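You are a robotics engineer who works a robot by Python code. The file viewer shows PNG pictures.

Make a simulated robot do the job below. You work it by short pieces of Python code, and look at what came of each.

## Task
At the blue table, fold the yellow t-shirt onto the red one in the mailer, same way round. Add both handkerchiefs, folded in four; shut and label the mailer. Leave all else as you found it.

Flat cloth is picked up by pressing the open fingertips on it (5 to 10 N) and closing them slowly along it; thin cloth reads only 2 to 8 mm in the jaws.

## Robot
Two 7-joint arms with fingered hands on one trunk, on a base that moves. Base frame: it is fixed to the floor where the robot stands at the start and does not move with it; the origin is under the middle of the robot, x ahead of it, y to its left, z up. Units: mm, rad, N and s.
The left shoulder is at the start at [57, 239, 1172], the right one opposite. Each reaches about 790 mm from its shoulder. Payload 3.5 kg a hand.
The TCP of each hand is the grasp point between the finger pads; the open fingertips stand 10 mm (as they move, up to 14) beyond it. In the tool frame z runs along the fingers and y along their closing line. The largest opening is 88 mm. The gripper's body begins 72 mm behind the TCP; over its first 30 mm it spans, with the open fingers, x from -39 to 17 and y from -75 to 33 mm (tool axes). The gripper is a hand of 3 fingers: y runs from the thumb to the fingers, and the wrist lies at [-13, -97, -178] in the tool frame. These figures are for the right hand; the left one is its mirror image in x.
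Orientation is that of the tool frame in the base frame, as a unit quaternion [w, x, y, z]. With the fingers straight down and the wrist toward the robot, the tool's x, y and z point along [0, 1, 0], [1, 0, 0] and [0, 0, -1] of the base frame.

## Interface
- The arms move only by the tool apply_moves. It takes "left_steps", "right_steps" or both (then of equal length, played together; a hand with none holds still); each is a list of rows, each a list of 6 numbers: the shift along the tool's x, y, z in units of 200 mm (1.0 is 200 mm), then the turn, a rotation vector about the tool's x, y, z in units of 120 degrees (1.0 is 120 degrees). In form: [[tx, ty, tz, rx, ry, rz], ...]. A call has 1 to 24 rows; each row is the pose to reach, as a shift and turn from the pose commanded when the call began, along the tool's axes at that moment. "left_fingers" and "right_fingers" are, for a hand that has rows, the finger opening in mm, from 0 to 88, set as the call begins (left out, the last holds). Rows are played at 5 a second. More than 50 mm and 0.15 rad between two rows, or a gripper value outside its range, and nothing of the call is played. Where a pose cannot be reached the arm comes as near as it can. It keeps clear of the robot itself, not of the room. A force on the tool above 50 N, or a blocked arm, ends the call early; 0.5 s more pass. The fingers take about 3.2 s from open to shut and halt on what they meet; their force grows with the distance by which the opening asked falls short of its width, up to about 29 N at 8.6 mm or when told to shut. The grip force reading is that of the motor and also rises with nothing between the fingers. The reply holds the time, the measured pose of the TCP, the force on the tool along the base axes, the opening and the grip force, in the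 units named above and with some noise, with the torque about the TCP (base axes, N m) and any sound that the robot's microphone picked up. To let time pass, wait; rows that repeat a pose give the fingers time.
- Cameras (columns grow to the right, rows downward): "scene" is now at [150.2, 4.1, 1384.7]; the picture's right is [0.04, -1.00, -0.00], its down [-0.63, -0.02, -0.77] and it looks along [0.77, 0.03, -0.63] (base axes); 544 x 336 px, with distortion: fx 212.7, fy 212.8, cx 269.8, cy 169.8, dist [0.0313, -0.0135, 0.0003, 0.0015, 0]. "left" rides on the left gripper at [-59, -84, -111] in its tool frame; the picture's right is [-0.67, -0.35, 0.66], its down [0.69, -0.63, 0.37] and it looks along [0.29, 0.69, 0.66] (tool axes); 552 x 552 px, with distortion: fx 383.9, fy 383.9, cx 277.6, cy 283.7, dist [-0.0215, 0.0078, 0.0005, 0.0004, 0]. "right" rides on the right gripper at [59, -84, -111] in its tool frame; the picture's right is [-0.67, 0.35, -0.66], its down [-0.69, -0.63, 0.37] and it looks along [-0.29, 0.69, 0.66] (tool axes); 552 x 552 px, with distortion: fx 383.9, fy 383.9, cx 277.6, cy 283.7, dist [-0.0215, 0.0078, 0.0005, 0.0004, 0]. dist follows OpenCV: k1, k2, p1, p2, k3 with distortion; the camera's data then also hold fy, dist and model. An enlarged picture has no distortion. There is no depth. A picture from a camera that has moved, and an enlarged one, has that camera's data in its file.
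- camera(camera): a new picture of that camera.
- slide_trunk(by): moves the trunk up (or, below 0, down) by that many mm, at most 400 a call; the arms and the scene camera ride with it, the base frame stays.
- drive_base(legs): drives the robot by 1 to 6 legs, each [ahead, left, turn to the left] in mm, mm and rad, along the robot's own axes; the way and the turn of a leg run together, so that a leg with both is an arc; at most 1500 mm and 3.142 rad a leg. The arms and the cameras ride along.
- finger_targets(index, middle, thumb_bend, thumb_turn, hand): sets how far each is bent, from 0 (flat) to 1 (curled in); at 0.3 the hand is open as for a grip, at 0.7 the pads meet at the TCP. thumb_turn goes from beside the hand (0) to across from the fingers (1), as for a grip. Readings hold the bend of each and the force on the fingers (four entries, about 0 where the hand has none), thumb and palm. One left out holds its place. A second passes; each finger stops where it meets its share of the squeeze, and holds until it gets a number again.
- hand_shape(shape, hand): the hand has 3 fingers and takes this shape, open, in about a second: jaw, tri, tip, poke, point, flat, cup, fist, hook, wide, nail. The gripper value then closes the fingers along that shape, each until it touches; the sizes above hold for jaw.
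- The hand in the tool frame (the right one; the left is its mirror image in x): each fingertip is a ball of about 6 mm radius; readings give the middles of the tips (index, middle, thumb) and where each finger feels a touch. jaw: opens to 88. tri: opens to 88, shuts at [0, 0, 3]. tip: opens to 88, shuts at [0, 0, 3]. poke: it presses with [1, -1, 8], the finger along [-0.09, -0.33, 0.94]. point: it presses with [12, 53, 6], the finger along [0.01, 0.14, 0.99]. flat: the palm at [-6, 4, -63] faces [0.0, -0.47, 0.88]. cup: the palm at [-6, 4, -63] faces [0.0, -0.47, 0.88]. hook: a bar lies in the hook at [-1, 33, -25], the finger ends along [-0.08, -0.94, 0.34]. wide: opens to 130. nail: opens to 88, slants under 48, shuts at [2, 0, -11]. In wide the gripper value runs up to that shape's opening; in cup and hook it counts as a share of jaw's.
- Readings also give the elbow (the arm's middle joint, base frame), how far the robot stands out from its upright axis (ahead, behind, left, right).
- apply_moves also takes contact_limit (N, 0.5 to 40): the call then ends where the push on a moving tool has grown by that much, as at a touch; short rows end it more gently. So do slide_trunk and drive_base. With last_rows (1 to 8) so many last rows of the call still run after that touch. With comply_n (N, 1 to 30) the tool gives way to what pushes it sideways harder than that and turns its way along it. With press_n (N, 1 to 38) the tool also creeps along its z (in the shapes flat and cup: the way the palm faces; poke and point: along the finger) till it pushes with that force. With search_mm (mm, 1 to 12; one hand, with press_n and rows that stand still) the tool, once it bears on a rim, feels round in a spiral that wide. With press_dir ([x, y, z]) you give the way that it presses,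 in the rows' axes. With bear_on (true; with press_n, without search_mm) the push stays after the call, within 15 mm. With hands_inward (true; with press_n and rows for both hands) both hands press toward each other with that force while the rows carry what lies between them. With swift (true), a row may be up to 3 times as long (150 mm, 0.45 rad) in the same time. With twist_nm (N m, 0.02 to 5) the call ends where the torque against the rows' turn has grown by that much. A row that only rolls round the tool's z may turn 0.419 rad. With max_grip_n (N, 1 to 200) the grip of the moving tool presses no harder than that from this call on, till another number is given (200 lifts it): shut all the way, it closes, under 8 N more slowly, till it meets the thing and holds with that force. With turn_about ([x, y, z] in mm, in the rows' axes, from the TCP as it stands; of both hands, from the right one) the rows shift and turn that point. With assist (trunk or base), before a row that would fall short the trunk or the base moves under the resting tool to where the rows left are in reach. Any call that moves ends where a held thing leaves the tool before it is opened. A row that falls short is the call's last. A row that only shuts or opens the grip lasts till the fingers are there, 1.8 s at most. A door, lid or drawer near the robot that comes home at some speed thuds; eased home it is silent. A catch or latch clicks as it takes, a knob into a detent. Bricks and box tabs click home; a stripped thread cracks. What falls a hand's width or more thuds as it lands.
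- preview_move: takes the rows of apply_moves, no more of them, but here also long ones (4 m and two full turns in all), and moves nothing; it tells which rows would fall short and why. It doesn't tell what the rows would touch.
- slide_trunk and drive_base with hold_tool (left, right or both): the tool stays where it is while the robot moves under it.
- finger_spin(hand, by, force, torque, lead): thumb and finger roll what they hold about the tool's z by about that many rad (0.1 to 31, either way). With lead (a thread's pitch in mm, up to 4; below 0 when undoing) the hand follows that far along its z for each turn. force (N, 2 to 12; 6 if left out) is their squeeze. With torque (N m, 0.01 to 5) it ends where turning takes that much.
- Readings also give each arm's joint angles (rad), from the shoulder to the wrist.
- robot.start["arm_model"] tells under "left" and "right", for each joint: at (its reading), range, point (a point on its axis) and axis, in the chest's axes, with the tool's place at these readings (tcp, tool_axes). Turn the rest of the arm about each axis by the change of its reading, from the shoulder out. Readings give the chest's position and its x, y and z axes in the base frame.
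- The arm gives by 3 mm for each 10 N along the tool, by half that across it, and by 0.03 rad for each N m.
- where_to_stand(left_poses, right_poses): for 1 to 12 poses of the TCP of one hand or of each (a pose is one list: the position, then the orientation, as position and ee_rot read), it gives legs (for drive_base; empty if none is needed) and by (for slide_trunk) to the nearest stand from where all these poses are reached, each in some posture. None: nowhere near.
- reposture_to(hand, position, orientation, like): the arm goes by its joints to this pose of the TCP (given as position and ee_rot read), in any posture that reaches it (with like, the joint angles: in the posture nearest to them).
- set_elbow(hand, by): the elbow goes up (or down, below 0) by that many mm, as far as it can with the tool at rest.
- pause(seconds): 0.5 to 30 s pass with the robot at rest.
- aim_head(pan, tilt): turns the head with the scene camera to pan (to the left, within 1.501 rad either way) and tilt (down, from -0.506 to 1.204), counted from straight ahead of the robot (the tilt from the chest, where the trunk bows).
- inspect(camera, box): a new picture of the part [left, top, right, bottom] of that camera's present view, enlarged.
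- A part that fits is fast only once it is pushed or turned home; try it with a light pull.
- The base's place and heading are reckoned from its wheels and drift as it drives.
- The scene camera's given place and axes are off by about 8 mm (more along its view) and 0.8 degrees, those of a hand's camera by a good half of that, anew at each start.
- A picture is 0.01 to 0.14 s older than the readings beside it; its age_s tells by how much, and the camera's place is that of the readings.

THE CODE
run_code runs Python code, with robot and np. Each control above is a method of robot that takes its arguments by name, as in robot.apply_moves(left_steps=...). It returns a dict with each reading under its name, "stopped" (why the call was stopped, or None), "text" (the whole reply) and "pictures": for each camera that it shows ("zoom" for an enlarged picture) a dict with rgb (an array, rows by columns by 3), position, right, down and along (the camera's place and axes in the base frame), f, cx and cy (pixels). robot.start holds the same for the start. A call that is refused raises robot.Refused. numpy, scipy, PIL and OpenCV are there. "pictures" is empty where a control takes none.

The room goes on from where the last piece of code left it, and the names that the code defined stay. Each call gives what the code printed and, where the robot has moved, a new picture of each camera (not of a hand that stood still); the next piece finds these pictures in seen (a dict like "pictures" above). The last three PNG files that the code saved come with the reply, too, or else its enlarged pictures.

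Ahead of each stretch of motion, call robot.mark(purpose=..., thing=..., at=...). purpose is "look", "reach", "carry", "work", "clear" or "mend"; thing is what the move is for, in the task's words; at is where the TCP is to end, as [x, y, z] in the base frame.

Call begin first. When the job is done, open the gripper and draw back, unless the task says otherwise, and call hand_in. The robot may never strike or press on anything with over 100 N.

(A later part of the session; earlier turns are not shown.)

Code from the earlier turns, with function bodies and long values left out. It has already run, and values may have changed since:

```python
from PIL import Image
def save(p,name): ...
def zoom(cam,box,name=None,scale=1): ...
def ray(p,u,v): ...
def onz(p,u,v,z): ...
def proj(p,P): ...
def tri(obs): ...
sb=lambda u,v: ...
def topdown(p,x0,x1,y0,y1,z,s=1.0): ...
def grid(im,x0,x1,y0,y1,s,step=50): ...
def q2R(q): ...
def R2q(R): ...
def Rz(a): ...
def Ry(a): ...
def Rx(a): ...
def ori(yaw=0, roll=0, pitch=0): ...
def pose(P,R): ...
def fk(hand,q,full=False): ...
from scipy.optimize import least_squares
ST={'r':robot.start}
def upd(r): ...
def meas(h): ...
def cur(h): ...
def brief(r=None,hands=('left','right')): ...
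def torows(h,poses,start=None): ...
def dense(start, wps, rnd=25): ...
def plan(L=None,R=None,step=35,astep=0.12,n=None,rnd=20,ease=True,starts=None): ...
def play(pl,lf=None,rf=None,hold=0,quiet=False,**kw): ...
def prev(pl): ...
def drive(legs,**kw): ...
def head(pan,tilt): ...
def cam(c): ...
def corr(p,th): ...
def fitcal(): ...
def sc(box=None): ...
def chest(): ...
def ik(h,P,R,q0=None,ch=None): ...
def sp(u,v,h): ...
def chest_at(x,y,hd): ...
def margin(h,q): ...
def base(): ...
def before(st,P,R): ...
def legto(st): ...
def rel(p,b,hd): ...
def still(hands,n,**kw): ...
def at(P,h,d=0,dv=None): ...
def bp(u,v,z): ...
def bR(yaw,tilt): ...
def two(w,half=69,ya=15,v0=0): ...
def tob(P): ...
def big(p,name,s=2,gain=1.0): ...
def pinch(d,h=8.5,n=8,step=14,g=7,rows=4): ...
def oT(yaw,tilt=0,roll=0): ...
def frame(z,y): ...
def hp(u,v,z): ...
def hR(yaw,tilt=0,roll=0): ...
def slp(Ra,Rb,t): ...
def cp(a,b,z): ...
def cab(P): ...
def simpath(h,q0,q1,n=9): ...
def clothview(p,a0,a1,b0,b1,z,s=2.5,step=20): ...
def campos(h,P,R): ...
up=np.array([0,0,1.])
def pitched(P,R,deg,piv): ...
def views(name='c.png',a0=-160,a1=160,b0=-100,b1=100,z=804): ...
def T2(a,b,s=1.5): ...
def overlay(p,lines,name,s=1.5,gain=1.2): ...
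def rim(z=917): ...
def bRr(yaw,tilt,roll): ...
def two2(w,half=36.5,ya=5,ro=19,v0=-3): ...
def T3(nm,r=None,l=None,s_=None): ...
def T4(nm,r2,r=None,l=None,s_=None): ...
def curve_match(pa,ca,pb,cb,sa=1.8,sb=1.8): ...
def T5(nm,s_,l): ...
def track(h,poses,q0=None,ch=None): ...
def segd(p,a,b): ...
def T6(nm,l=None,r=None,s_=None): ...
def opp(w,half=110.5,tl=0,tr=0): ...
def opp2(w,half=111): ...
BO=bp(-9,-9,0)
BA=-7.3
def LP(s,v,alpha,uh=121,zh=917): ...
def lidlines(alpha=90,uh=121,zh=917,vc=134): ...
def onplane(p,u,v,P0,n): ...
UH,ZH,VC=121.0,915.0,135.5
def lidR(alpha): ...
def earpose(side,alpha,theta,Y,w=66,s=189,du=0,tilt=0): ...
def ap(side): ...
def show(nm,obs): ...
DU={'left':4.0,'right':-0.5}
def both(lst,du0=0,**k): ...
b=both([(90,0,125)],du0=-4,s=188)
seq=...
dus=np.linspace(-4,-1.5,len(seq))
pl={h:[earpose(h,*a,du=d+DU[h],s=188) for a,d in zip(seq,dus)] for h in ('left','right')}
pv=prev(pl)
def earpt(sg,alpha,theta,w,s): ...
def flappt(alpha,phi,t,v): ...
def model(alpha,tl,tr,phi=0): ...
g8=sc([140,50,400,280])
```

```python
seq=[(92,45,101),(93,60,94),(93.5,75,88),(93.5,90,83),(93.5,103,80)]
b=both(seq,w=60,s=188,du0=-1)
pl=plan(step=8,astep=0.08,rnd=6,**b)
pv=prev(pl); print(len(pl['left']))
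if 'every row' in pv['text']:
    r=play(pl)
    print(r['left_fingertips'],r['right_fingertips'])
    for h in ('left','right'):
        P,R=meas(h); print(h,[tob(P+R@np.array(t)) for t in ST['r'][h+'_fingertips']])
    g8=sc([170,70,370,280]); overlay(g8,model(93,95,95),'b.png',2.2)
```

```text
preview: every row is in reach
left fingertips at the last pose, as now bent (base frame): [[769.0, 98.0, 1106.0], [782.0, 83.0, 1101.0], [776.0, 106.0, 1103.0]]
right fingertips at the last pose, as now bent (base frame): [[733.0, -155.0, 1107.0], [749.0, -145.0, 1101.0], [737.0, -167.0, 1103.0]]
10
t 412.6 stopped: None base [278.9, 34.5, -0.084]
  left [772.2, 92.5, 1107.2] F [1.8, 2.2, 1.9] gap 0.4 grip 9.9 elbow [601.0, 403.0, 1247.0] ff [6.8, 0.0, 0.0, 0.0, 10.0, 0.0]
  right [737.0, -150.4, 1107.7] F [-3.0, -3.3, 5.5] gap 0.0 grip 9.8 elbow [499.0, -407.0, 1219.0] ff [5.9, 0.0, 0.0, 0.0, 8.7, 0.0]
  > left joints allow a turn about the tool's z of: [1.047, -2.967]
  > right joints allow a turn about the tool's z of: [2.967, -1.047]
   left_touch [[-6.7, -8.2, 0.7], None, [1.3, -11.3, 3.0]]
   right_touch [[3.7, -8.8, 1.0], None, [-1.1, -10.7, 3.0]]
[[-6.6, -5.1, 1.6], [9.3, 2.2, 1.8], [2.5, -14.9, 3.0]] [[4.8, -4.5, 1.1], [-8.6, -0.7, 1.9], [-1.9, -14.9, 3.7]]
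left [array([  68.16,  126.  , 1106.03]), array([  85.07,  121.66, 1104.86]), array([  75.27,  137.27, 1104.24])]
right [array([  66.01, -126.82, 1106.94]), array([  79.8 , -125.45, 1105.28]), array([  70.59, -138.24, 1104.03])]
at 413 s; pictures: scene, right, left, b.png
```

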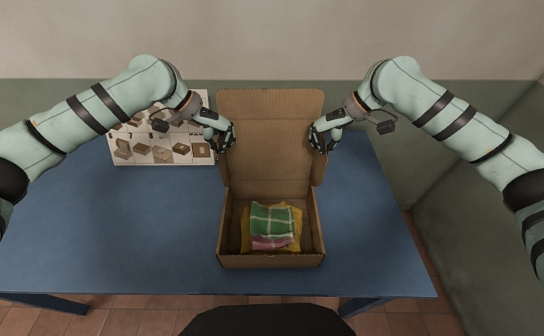

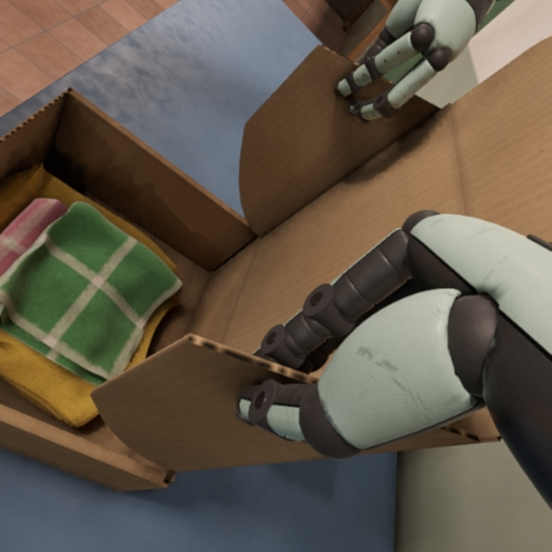

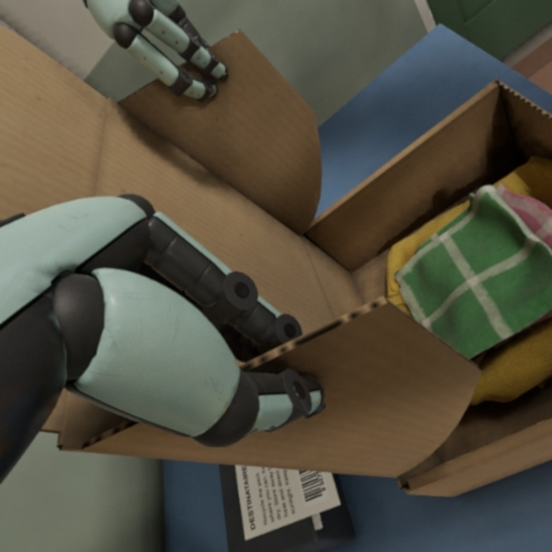

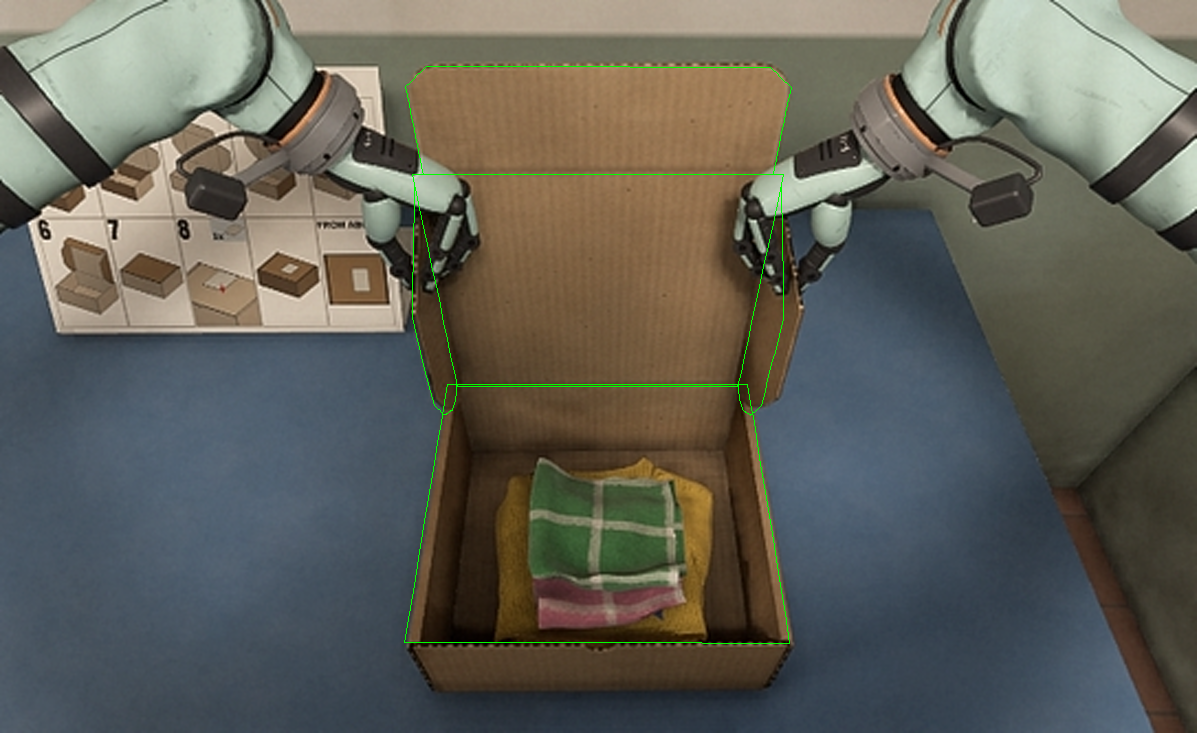

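```python
vv=Rz(BA)@np.array([0,1,0.]); uu=Rz(BA)@np.array([1,0,0.])
HP=bp(UH+1,0,ZH)
def swing(P,R,deg):
    Q=Rz(BA)@Ry(-deg)@Rz(-BA); return HP+Q@(P-HP),Q@R
PL0,RL0=cur('left'); PR0,RR0=cur('right')
PL1=PL0-vv*8+uu*1; PR1=PR0+vv*12+uu*1.5
ALPHA=93.3
pl=plan(step=8,astep=0.07,rnd=4,L=[(PL1,RL0),swing(PL1,RL0,7),swing(PL1,RL0,15)],R=[(PR1,RR0),swing(PR1,RR0,7),swing(PR1,RR0,15)])
pv=prev(pl); print(len(pl['left']))
if 'every row' in pv['text']:
    robot.mark(purpose='work',thing='mailer',at=[float(x) for x in swing(PR1,RR0,53)[0]])
    r=play(pl)
    print(r['left_fingertips'],r['right_fingertips'])
    g8=sc([170,70,370,280]); overlay(g8,model(78,100,100),'b.png',2.2)
```

```text
preview: every row is in reach
left fingertips at the last pose, as now bent (base frame): [[719.0, 94.0, 1086.0], [735.0, 88.0, 1089.0], [728.0, 104.0, 1085.0]]
right fingertips at the last pose, as now bent (base frame): [[689.0, -136.0, 1085.0], [702.0, -135.0, 1087.0], [692.0, -148.0, 1084.0]]
10
t 414.8 stopped: None base [278.9, 34.5, -0.084]
  left [724.2, 89.9, 1089.8] F [-0.2, 2.1, 3.3] gap 0.7 grip 10.0 elbow [567.0, 446.0, 1223.0] ff [7.6, 0.0, 0.1, 0.0, 10.6, 0.0]
  right [692.6, -131.9, 1089.1] F [-0.2, -1.1, 4.6] gap 0.0 grip 10.1 elbow [455.0, -431.0, 1189.0] ff [5.8, 0.0, 0.0, 0.0, 8.7, 0.1]
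  > left joints allow a turn about the tool's z of: [4.189, -1.745]
  > right joints allow a turn about the tool's z of: [1.745, -4.189]
   left_touch [[-6.5, -8.5, 1.3], None, [1.1, -11.0, 2.6]]
   right_touch [[4.1, -7.7, 1.3], None, [-2.4, -11.2, 3.7]]
[[-6.6, -5.1, 1.6], [9.3, 2.2, 1.8], [1.0, -15.0, 3.6]] [[4.8, -4.5, 1.1], [-8.6, -0.7, 1.9], [-1.9, -14.9, 3.7]]
at 415 s; pictures: scene, right, left, b.png
```

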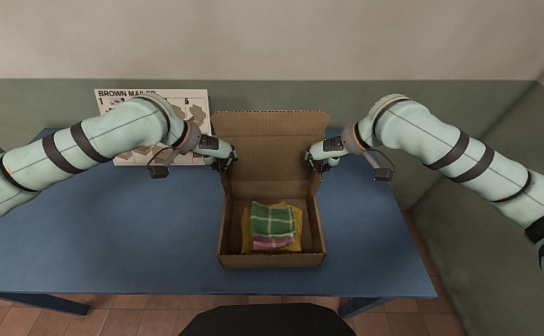

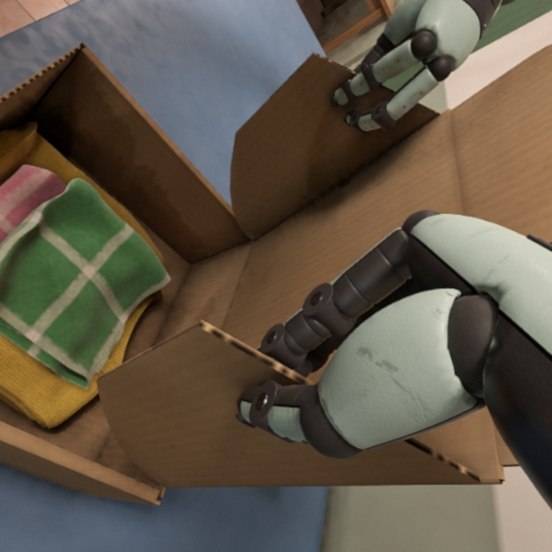

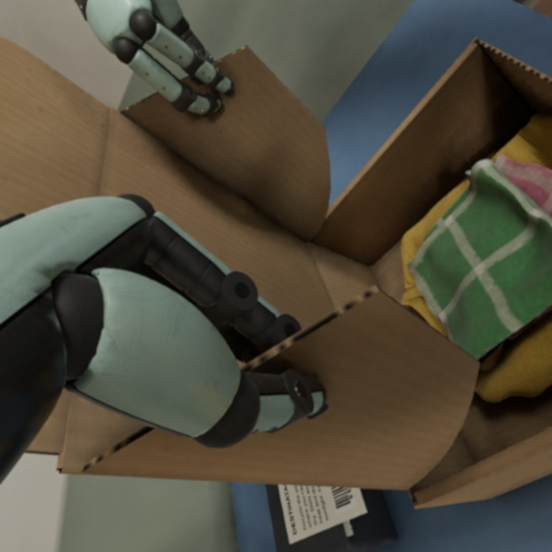

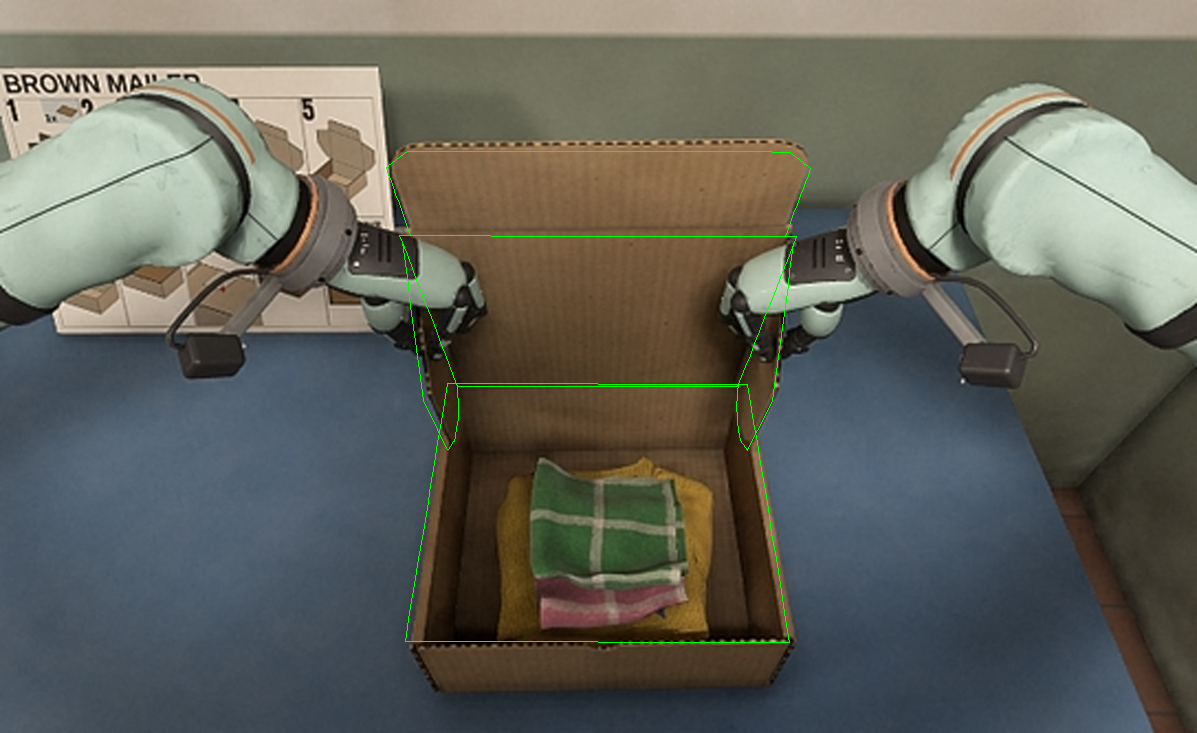

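```python
ds=[25,35,45,55,64]
pl=plan(step=14,astep=0.075,rnd=4,L=[swing(PL1,RL0,d) for d in ds],R=[swing(PR1,RR0,d) for d in ds])
pv=prev(pl); print(len(pl['left']))
if 'every row' in pv['text']:
    r=play(pl)
    print(r['left_fingertips'],r['right_fingertips'])
    g8=sc([160,120,380,330]); overlay(g8,model(30,100,100),'b.png',2.2)
```

```text
preview: every row is in reach
left fingertips at the last pose, as now bent (base frame): [[625.0, 106.0, 952.0], [633.0, 101.0, 967.0], [631.0, 116.0, 956.0]]
right fingertips at the last pose, as now bent (base frame): [[595.0, -124.0, 951.0], [603.0, -123.0, 963.0], [598.0, -136.0, 954.0]]
14
t 418.1 stopped: None base [279.0, 34.5, -0.084]
  left [625.2, 102.5, 960.7] F [-1.7, 1.7, -0.2] gap 0.7 grip 9.7 elbow [339.0, 468.0, 1064.0] ff [6.6, 0.1, 0.1, 0.1, 8.9, 0.0]
  right [596.0, -120.2, 956.2] F [3.7, -0.8, -0.4] gap 0.0 grip 10.0 elbow [206.0, -379.0, 1058.0] ff [6.2, 0.0, 0.0, 0.1, 8.8, 0.1]
  > left joints allow a turn about the tool's z of: [3.84, -1.047]
  > right joints allow a turn about the tool's z of: [1.047, -3.84]
   left_touch [[-4.8, -7.5, 0.7], None, [2.0, -11.1, 3.6]]
   right_touch [[4.7, -8.0, 1.3], None, [-3.5, -11.3, 3.0]]
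[[-4.8, -4.3, 0.6], [9.3, 2.2, 1.8], [2.4, -14.7, 3.3]] [[4.5, -4.9, 0.7], [-8.6, -0.7, 1.9], [-2.7, -15.5, 3.4]]
at 418 s; pictures: scene, right, left, b.png
```

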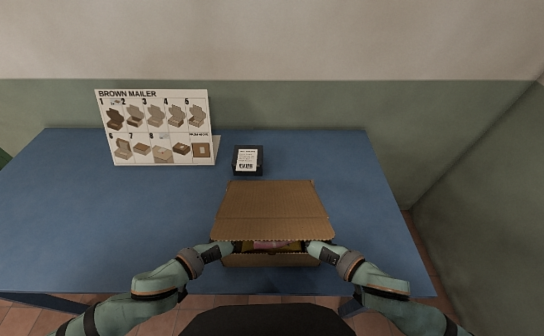

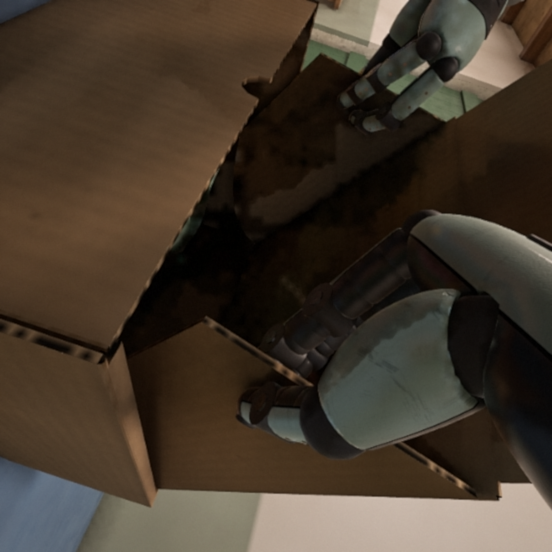

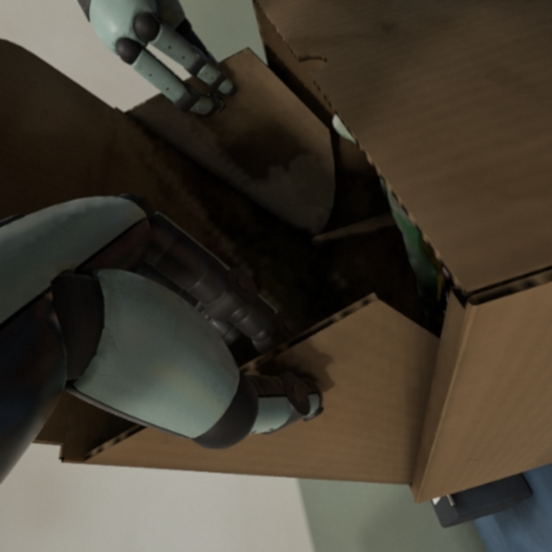

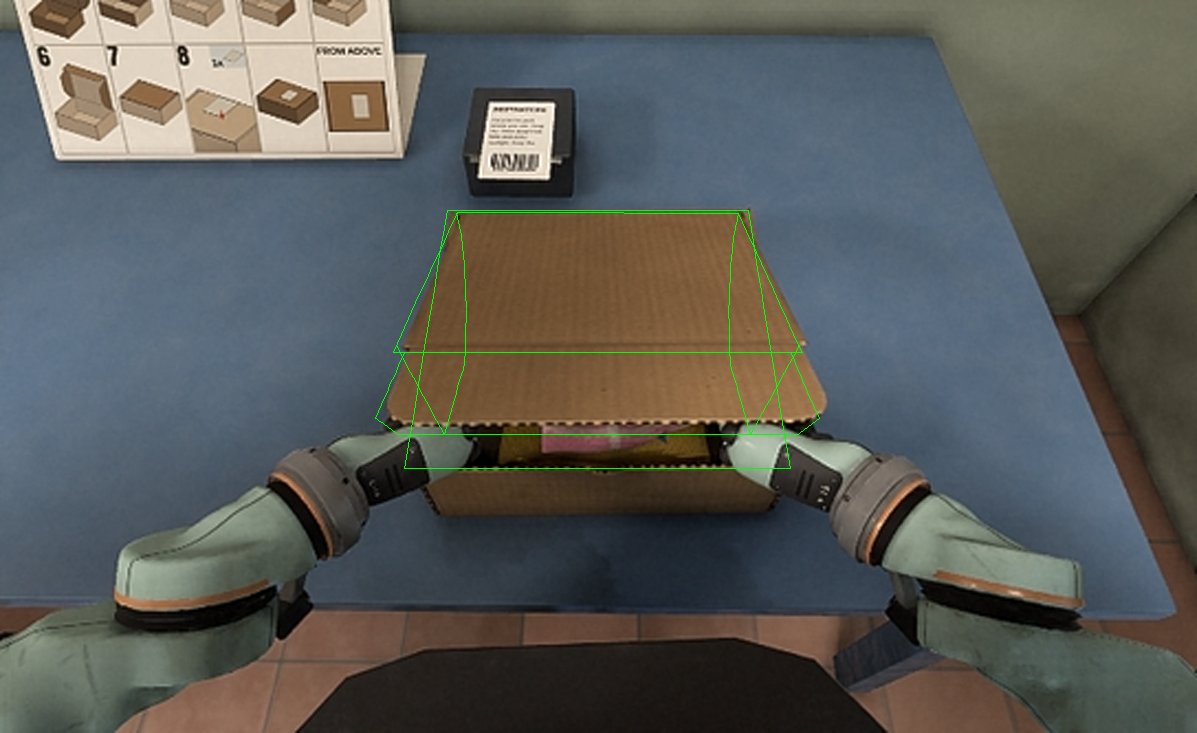

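```python
g9=sc([195,170,350,275]); big(g9,'a.png',2.4,1.3)
lab=sc([225,140,272,182]); big(lab,'b.png',2,1.3)
```

```text
at 418 s; pictures: a.png, b.png
```

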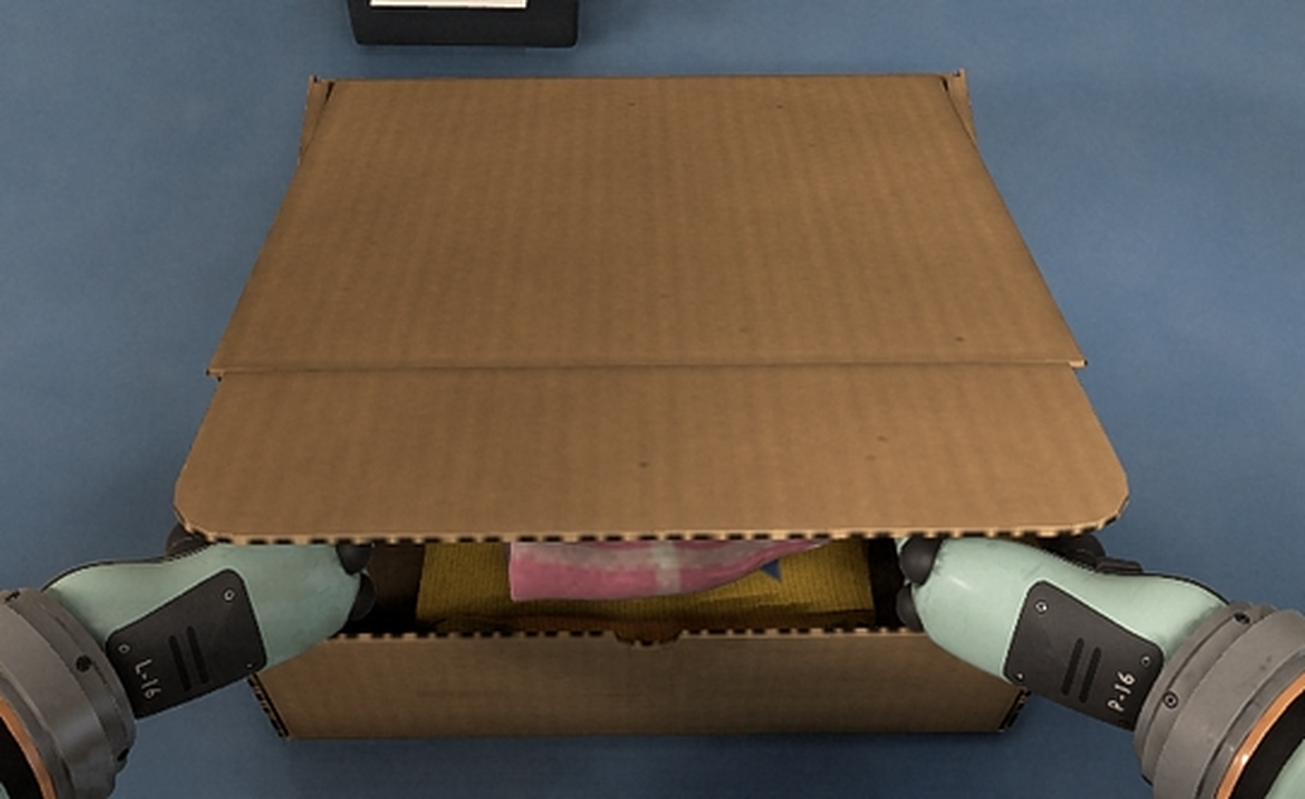

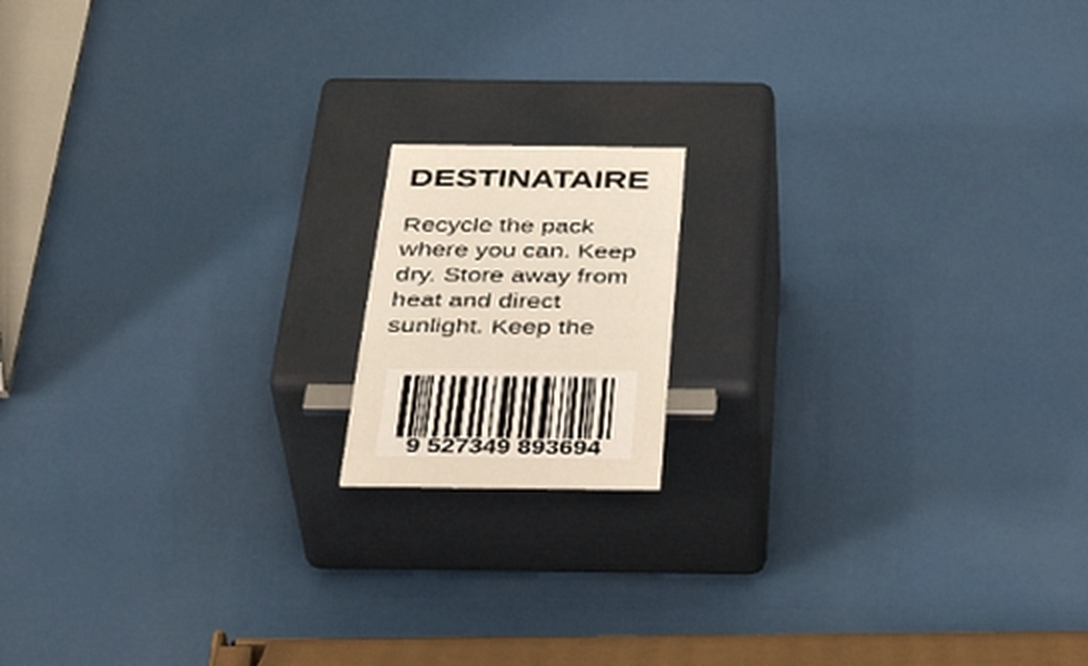

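```python
def fitbox(p,s,obs,alpha0,phi0=0):
    global BO,BA
    B0,A0=BO.copy(),BA
    def res(x):
        global BO,BA
        BO=B0+np.array([x[0],x[1],0]); BA=A0+x[2]
        return np.concatenate([proj(p,f(x[3],x[4])[None])[0]-(np.array(uv)+.5)/s+.5 for f,uv in obs]+[[0.02*(x[4]-phi0)]])
    o=least_squares(res,[0,0,0,alpha0,phi0]); res(o.x)
    print('shift',np.round(Rz(-A0)@np.array([o.x[0],o.x[1],0]),1),'BA',round(BA,2),'alpha,phi',np.round(o.x[3:],1),'res',np.round(o.fun,1)); return o.x
obs=[(lambda a,f:bp(122.5,145,917),(312,76)),(lambda a,f:bp(122.5,-145,917),(964,70)),
     (lambda a,f:earpt(1,a,0,0,240),(207,372)),(lambda a,f:earpt(-1,a,0,0,240),(1087,362)),
     (lambda a,f:flappt(a,f,82,0),(651,537)),(lambda a,f:bp(-122.5,145,802),(286,738)),(lambda a,f:bp(-122.5,-145,802),(1004,730))]
x=fitbox(g9,2.4,obs,32)
overlay(g9,model(x[3],100,100,x[4]),'a.png',2.4)
for h in ('left','right'):
    P,R=meas(h); print(h,[tob(P+R@np.array(t)) for t in ST['r'][h+'_fingertips']])
pl_=cam('left'); pr=cam('right')
Image.fromarray(np.hstack([overlay(pl_,model(x[3],100,100,x[4]),None,1.4,1.6),overlay(pr,model(x[3],100,100,x[4]),None,1.4,1.4)])).save('b.png')
```

```text
shift [ 1.5 -4.3  0. ] BA -6.7 alpha,phi [31.  -0.3] res [-0.6 -0.6 -0.1  0.  -1.9 -0.3  1.9  0.7  1.3  0.  -1.9 -0.7  0.5 -0.6 -0. ]
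left [array([-73.86, 121.91, 955.63]), array([-65.49, 117.89, 968.13]), array([-68.81, 133.36, 958.9 ])]
right [array([ -76.78, -110.11,  951.26]), array([ -68.99, -108.34,  962.52]), array([ -71.96, -121.85,  954.49])]
at 418 s; pictures: a.png, b.png
```

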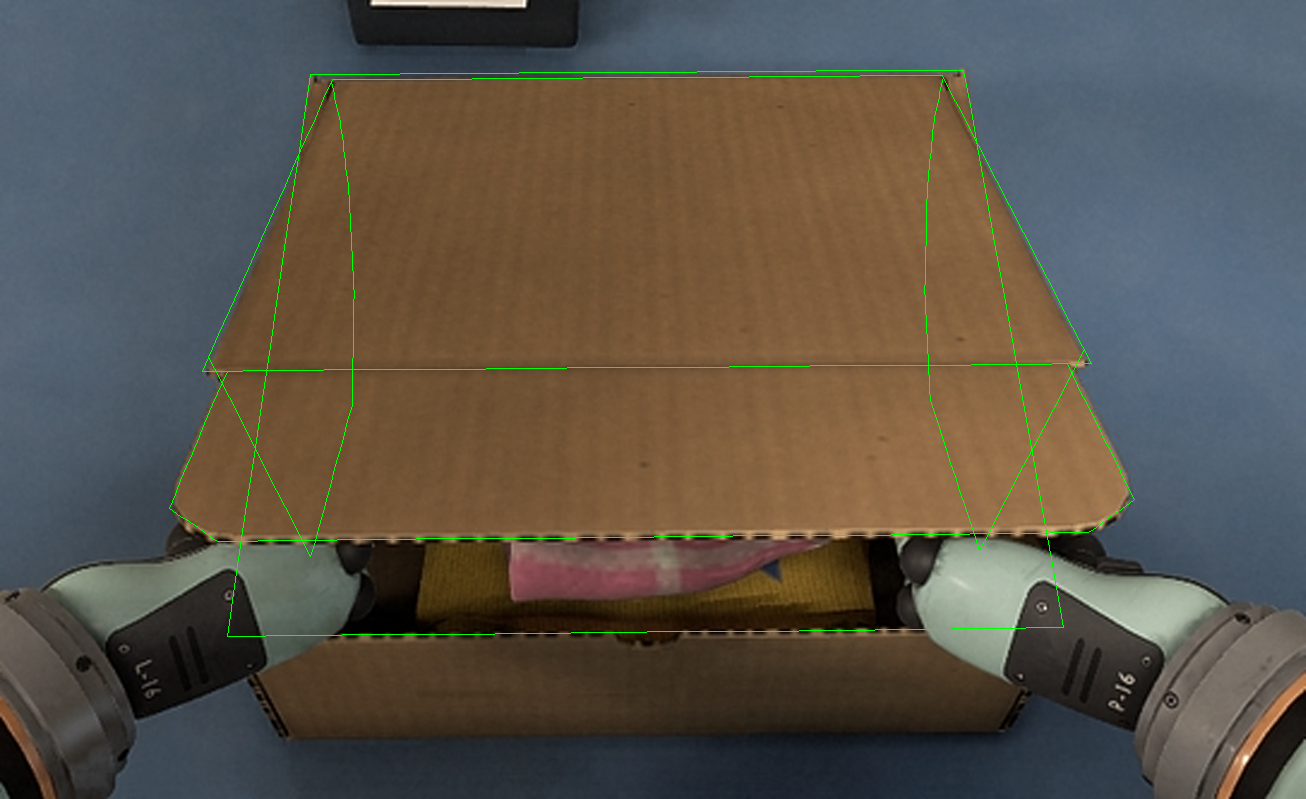

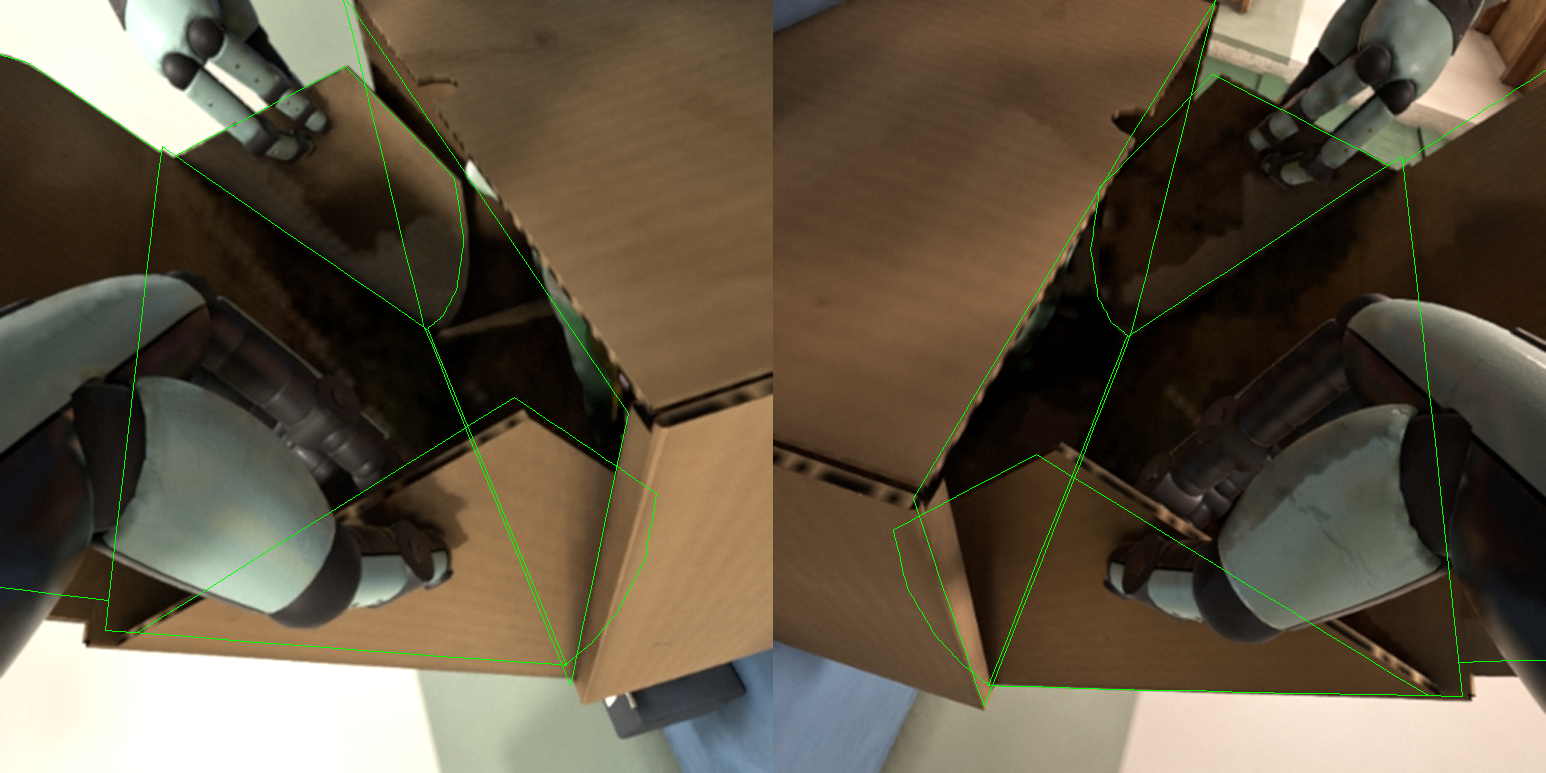

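```python
AL=31.0
def LF(s,v,w,alpha=None): return bp(UH,0,ZH)+lidR(AL if alpha is None else alpha)@np.array([-w,v,s])
def toLF(P,alpha=None):
    l=lidR(AL if alpha is None else alpha).T@(np.asarray(P)-bp(UH,0,ZH)); return np.round([l[2],l[1],-l[0]],1)
TIPS=np.array([[5,6,3],[-9,6,3],[0,-7,3.]])
def pusher(alpha,phi,lam,t=57,v=-25,gap=0,Y=80):
    R=Rz(BA)@Ry(-lam)@ori(Y); ph=np.radians(phi)
    nrm=lidR(alpha)@np.array([np.cos(ph),0,np.sin(ph)])
    Pc=flappt(alpha,phi,t,v); ref=R@np.array([-2,0,3.])
    ext=max(-(R@tp-ref)@nrm for tp in TIPS)+6+1.75
    return Pc+nrm*(ext+gap)-ref,R
print(toLF(meas('right')[0]),toLF(meas('left')[0]))
P0,R0_=cur('right'); s0_,v0_,w0_=toLF(P0)
pl1=plan(step=16,rnd=8,R=[(LF(238,v0_-4,w0_),R0_),(LF(250,-205,55),R0_)])
pl1={'right':[(P0,R0_)]*2+pl1['right']}
Ph,Rh=pusher(AL,0,8,gap=6)
pl2=plan(step=26,rnd=20,starts={'right':pl1['right'][-1]},R=[(LF(285,-205,-42),slp(R0_,Rh,0.6)),(Ph+lidR(AL)@np.array([22,-25,0.]),Rh),(Ph,Rh)])
pv=prev({'right':pl1['right']+pl2['right']})
arc=[pusher(*a) for a in [(31,0,8),(31,20,14),(32,40,20),(33,60,27),(33,72,30),(30,90,35),(25,105,38),(20,108,38),(17,105,38)]]
pv2=prev({'right':pl1['right']+pl2['right']+arc})
for P,R in arc: print(tob(P),tob(P+R@np.array([-13,-97,-178.])),tob(campos('right',P,R)))
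if 'every row' in pv['text']:
    robot.mark(purpose='reach',thing='mailer',at=[float(x) for x in Ph])
    r=play(pl1,rf=36,quiet=True)
    if not r['stopped']: r=play(pl2,rf=0,max_grip_n=7)
    brief(r); print(r['right_fingertips'])
    overlay(sc([170,140,370,300]),model(AL,90,90,0),'a.png',2.2)
```

```text
[ 189.  -106.1   65.5] [188.7 118.5  60.1]
preview: right hand would fall short: row 13, 14, 15, 16, 17, 18, 19, 20, 21, 22, 23, 24 (row 13: joint 4 at its end (1 is at the shoulder); short by 16.0 mm and 0.087 rad; another posture of the arm reaches the last pose; with assist the robot looks for a place from which the rows are in reach)
right fingertips at the last pose, as now bent (base frame): [[548.0, -37.0, 1084.0], [562.0, -37.0, 1085.0], [553.0, -50.0, 1083.0]]
preview: right hand would fall short: row 10, 11, 12, 13, 14, 15, 16, 17, 18, 19, 20, 21, 22, 23 (row 10: joint 4 at its end (1 is at the shoulder); short by 16.0 mm and 0.087 rad; another posture of the arm reaches the last pose; with assist the robot looks for a place from which the rows are in reach)
right fingertips at the last pose, as now bent (base frame): [[549.0, -37.0, 926.0], [561.0, -37.0, 934.0], [553.0, -50.0, 928.0]]
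[-130.06  -24.65 1080.46] [-158.83 -122.44 1256.17] [-217.49  -97.13 1180.27]
[-141.36  -24.65 1061.95] [-188.34 -122.44 1233.69] [-238.74  -97.13 1152.07]
[-143.1   -24.65 1045.27] [-207.78 -122.44 1211.16] [-249.37  -97.13 1124.72]
[-137.7   -24.65 1028.52] [-222.11 -122.44 1185.28] [-252.86  -97.13 1094.42]
[-133.44  -24.65 1018.44] [-225.94 -122.44 1170.57] [-251.89  -97.13 1078.23]
[-128.3   -24.65  992.52] [-233.7  -122.44 1136.01] [-251.51  -97.13 1041.75]
[-122.67  -24.65  963.71] [-235.44 -122.44 1101.49] [-248.29  -97.13 1006.43]
[-123.74  -24.65  941.75] [-236.51 -122.44 1079.53] [-249.35  -97.13  984.47]
[-127.72  -24.65  929.84] [-240.49 -122.44 1067.62] [-253.34  -97.13  972.55]
at 418 s; pictures: scene
```

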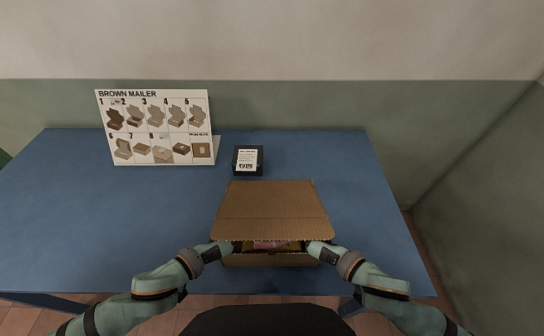

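```python
robot.mark(purpose='clear',thing='mailer',at=[float(x) for x in meas('right')[0]-uu*100])
r=still(('left','right'),1,left_fingers=40,right_fingers=46,max_grip_n=20)
g9=sc([170,140,370,300]); overlay(g9,model(AL,90,90,0),'a.png',2.2)
for h in ('left','right'):
    P,R=meas(h); print(h,[tob(P+R@np.array(t)) for t in ST['r'][h+'_fingertips']])
```

```text
t 420.5 stopped: None base [278.9, 34.5, -0.084]
  left [627.6, 102.3, 959.3] F [-4.1, -0.8, -1.9] gap 40.3 grip 0.0 elbow [341.0, 467.0, 1063.0] ff [0.1, 0.1, 0.0, 0.1, 0.2, 0.1]
  right [597.7, -121.0, 955.8] F [3.8, 0.9, 0.8] gap 45.5 grip 0.0 elbow [208.0, -379.9, 1058.0] ff [0.1, 0.0, 0.0, 0.1, 0.1, 0.0]
  > left joints allow a turn about the tool's z of: [3.84, -1.047]
  > right joints allow a turn about the tool's z of: [1.047, -3.84]
left [array([-66.89,  91.73, 957.01]), array([-60.2 ,  95.49, 969.03]), array([-69.29, 144.91, 954.36])]
right [array([-69.27, -77.17, 954.42]), array([-63.24, -80.23, 966.14]), array([ -74.18, -136.94,  950.38])]
at 421 s; pictures: scene, right, left, a.png
```

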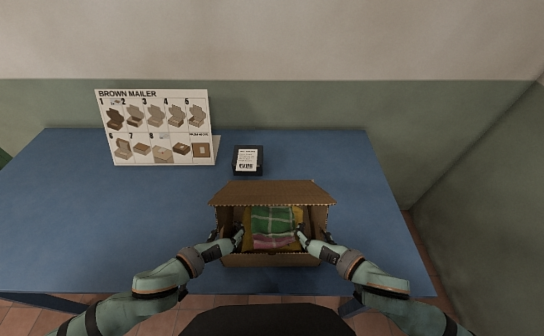

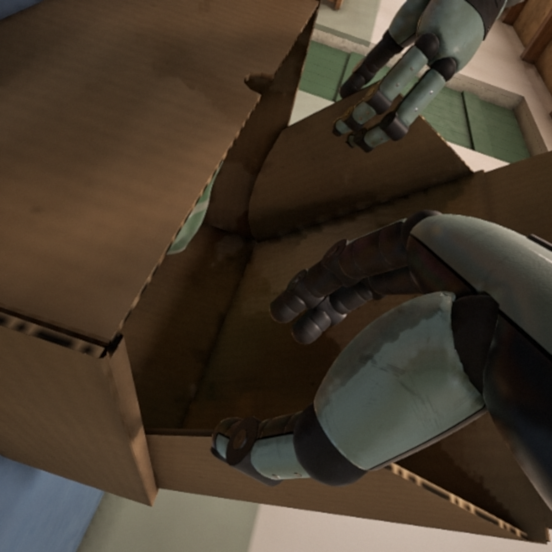

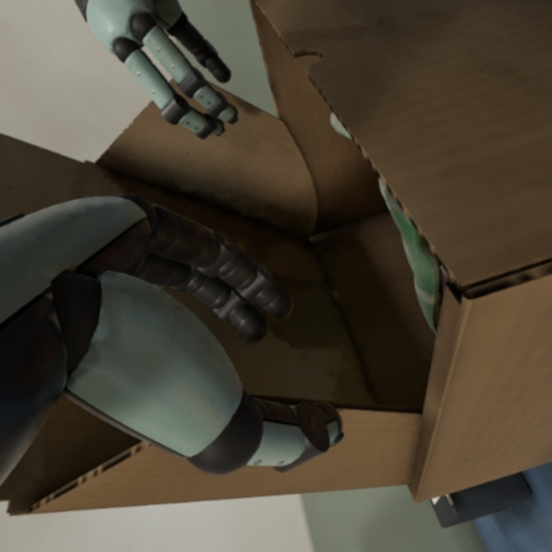

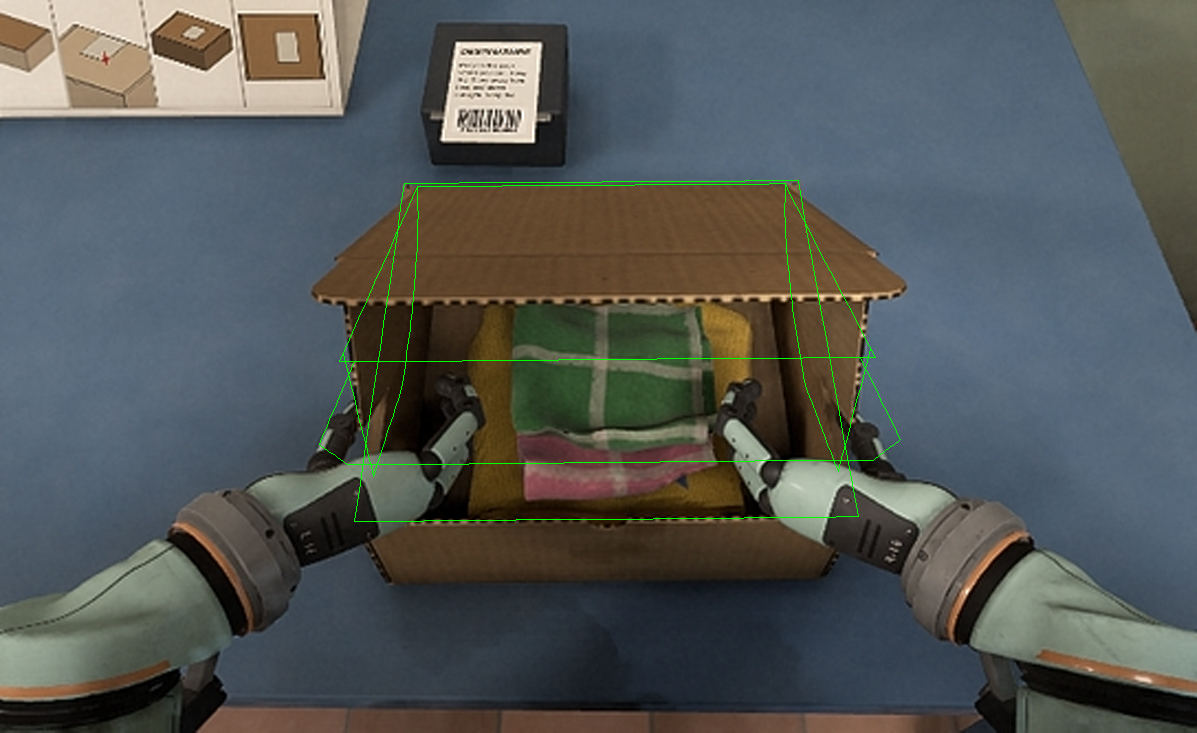

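```python
r=drive([[-100,0,0]])
g9=sc([195,150,350,265]); big(g9,'a.png',2.4,1.3)
```

```text
t 422.3 stopped: None base [178.8, 47.5, -0.093]
  left [526.7, 110.7, 959.8] F [-4.0, -0.9, -2.3] gap 40.3 grip 0.1 elbow [242.0, 476.0, 1063.0] ff [0.0, 0.0, 0.0, 0.0, 0.0, 0.0]
  right [495.8, -112.0, 956.2] F [0.8, 1.2, -0.3] gap 45.5 grip 0.0 elbow [107.0, -370.1, 1058.0] ff [0.1, 0.0, 0.0, 0.1, 0.0, 0.1]
at 422 s; pictures: scene, right, left, a.png
```

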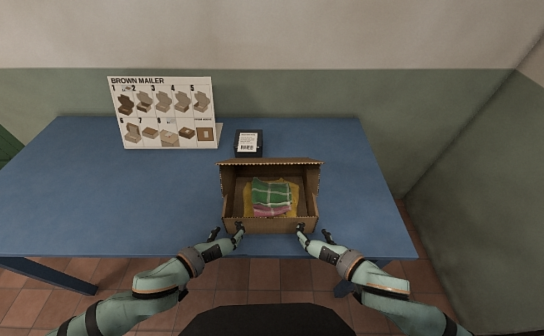

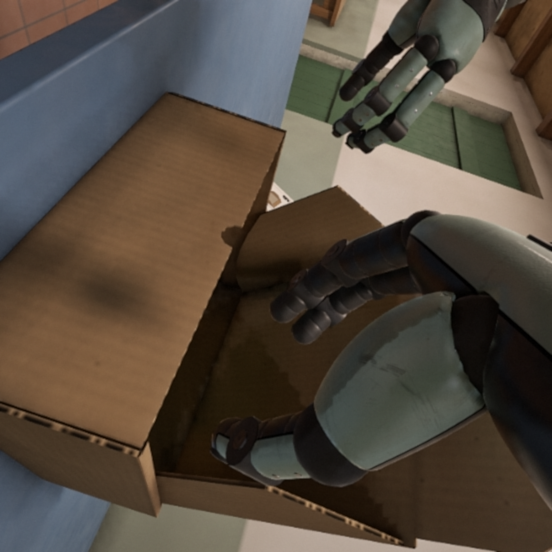

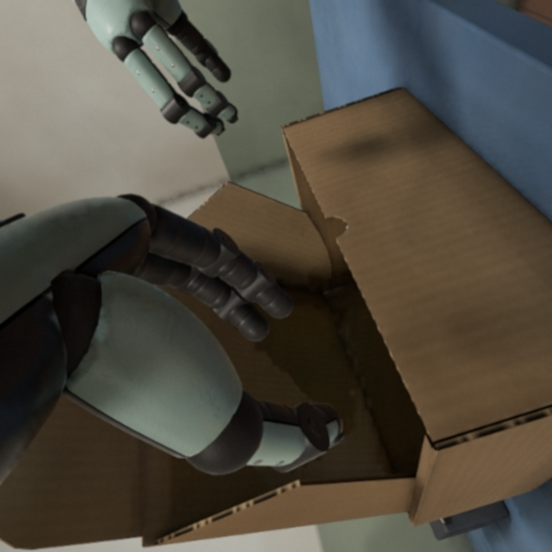

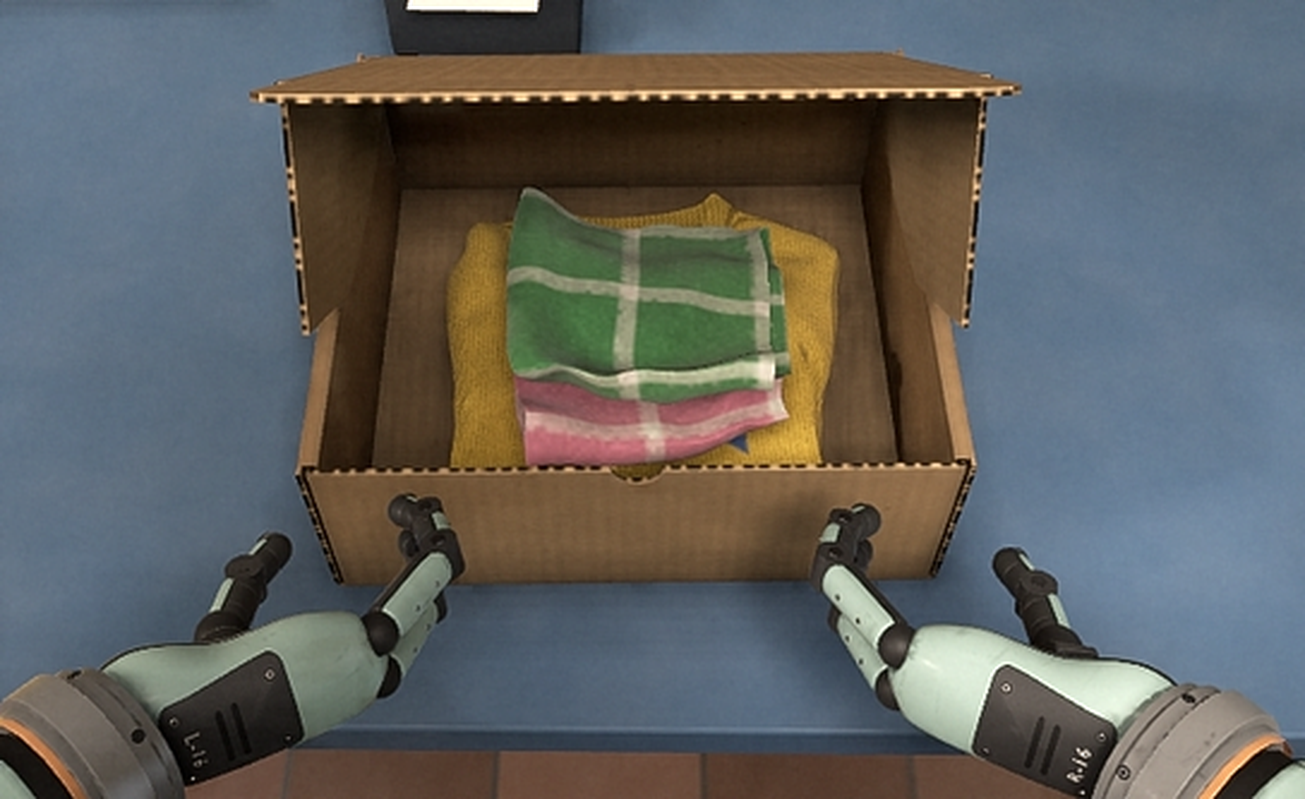

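```python
obs=[(lambda a,f:bp(-122.5,145,917),(295,470)),(lambda a,f:bp(-122.5,-145,917),(976,463)),
     (lambda a,f:bp(122.5,145,917),(357,56)),(lambda a,f:bp(122.5,-145,917),(902,50)),
     (lambda a,f:flappt(a,f,82,0),(636,98)),(lambda a,f:bp(-122.5,145,802),(334,585)),(lambda a,f:bp(-122.5,-145,802),(939,579))]
x=fitbox(g9,2.4,obs,48); AL=x[3]
M=model(AL,90,90,0)
overlay(g9,M,'a.png',2.4)
pl_=cam('left'); pr=cam('right')
Image.fromarray(np.hstack([overlay(pl_,M,None,1.4,1.6),overlay(pr,M,None,1.4,1.4)])).save('b.png')
```

```text
shift [ 2.5 -0.2  0. ] BA -6.64 alpha,phi [44.1 -0. ] res [ 0.1  0.8 -0.1  0.7  0.2 -0.8 -0.2 -0.1  0.8 -0.   0.9 -0.  -2.2 -0.4 -0. ]
at 422 s; pictures: a.png, b.png
```

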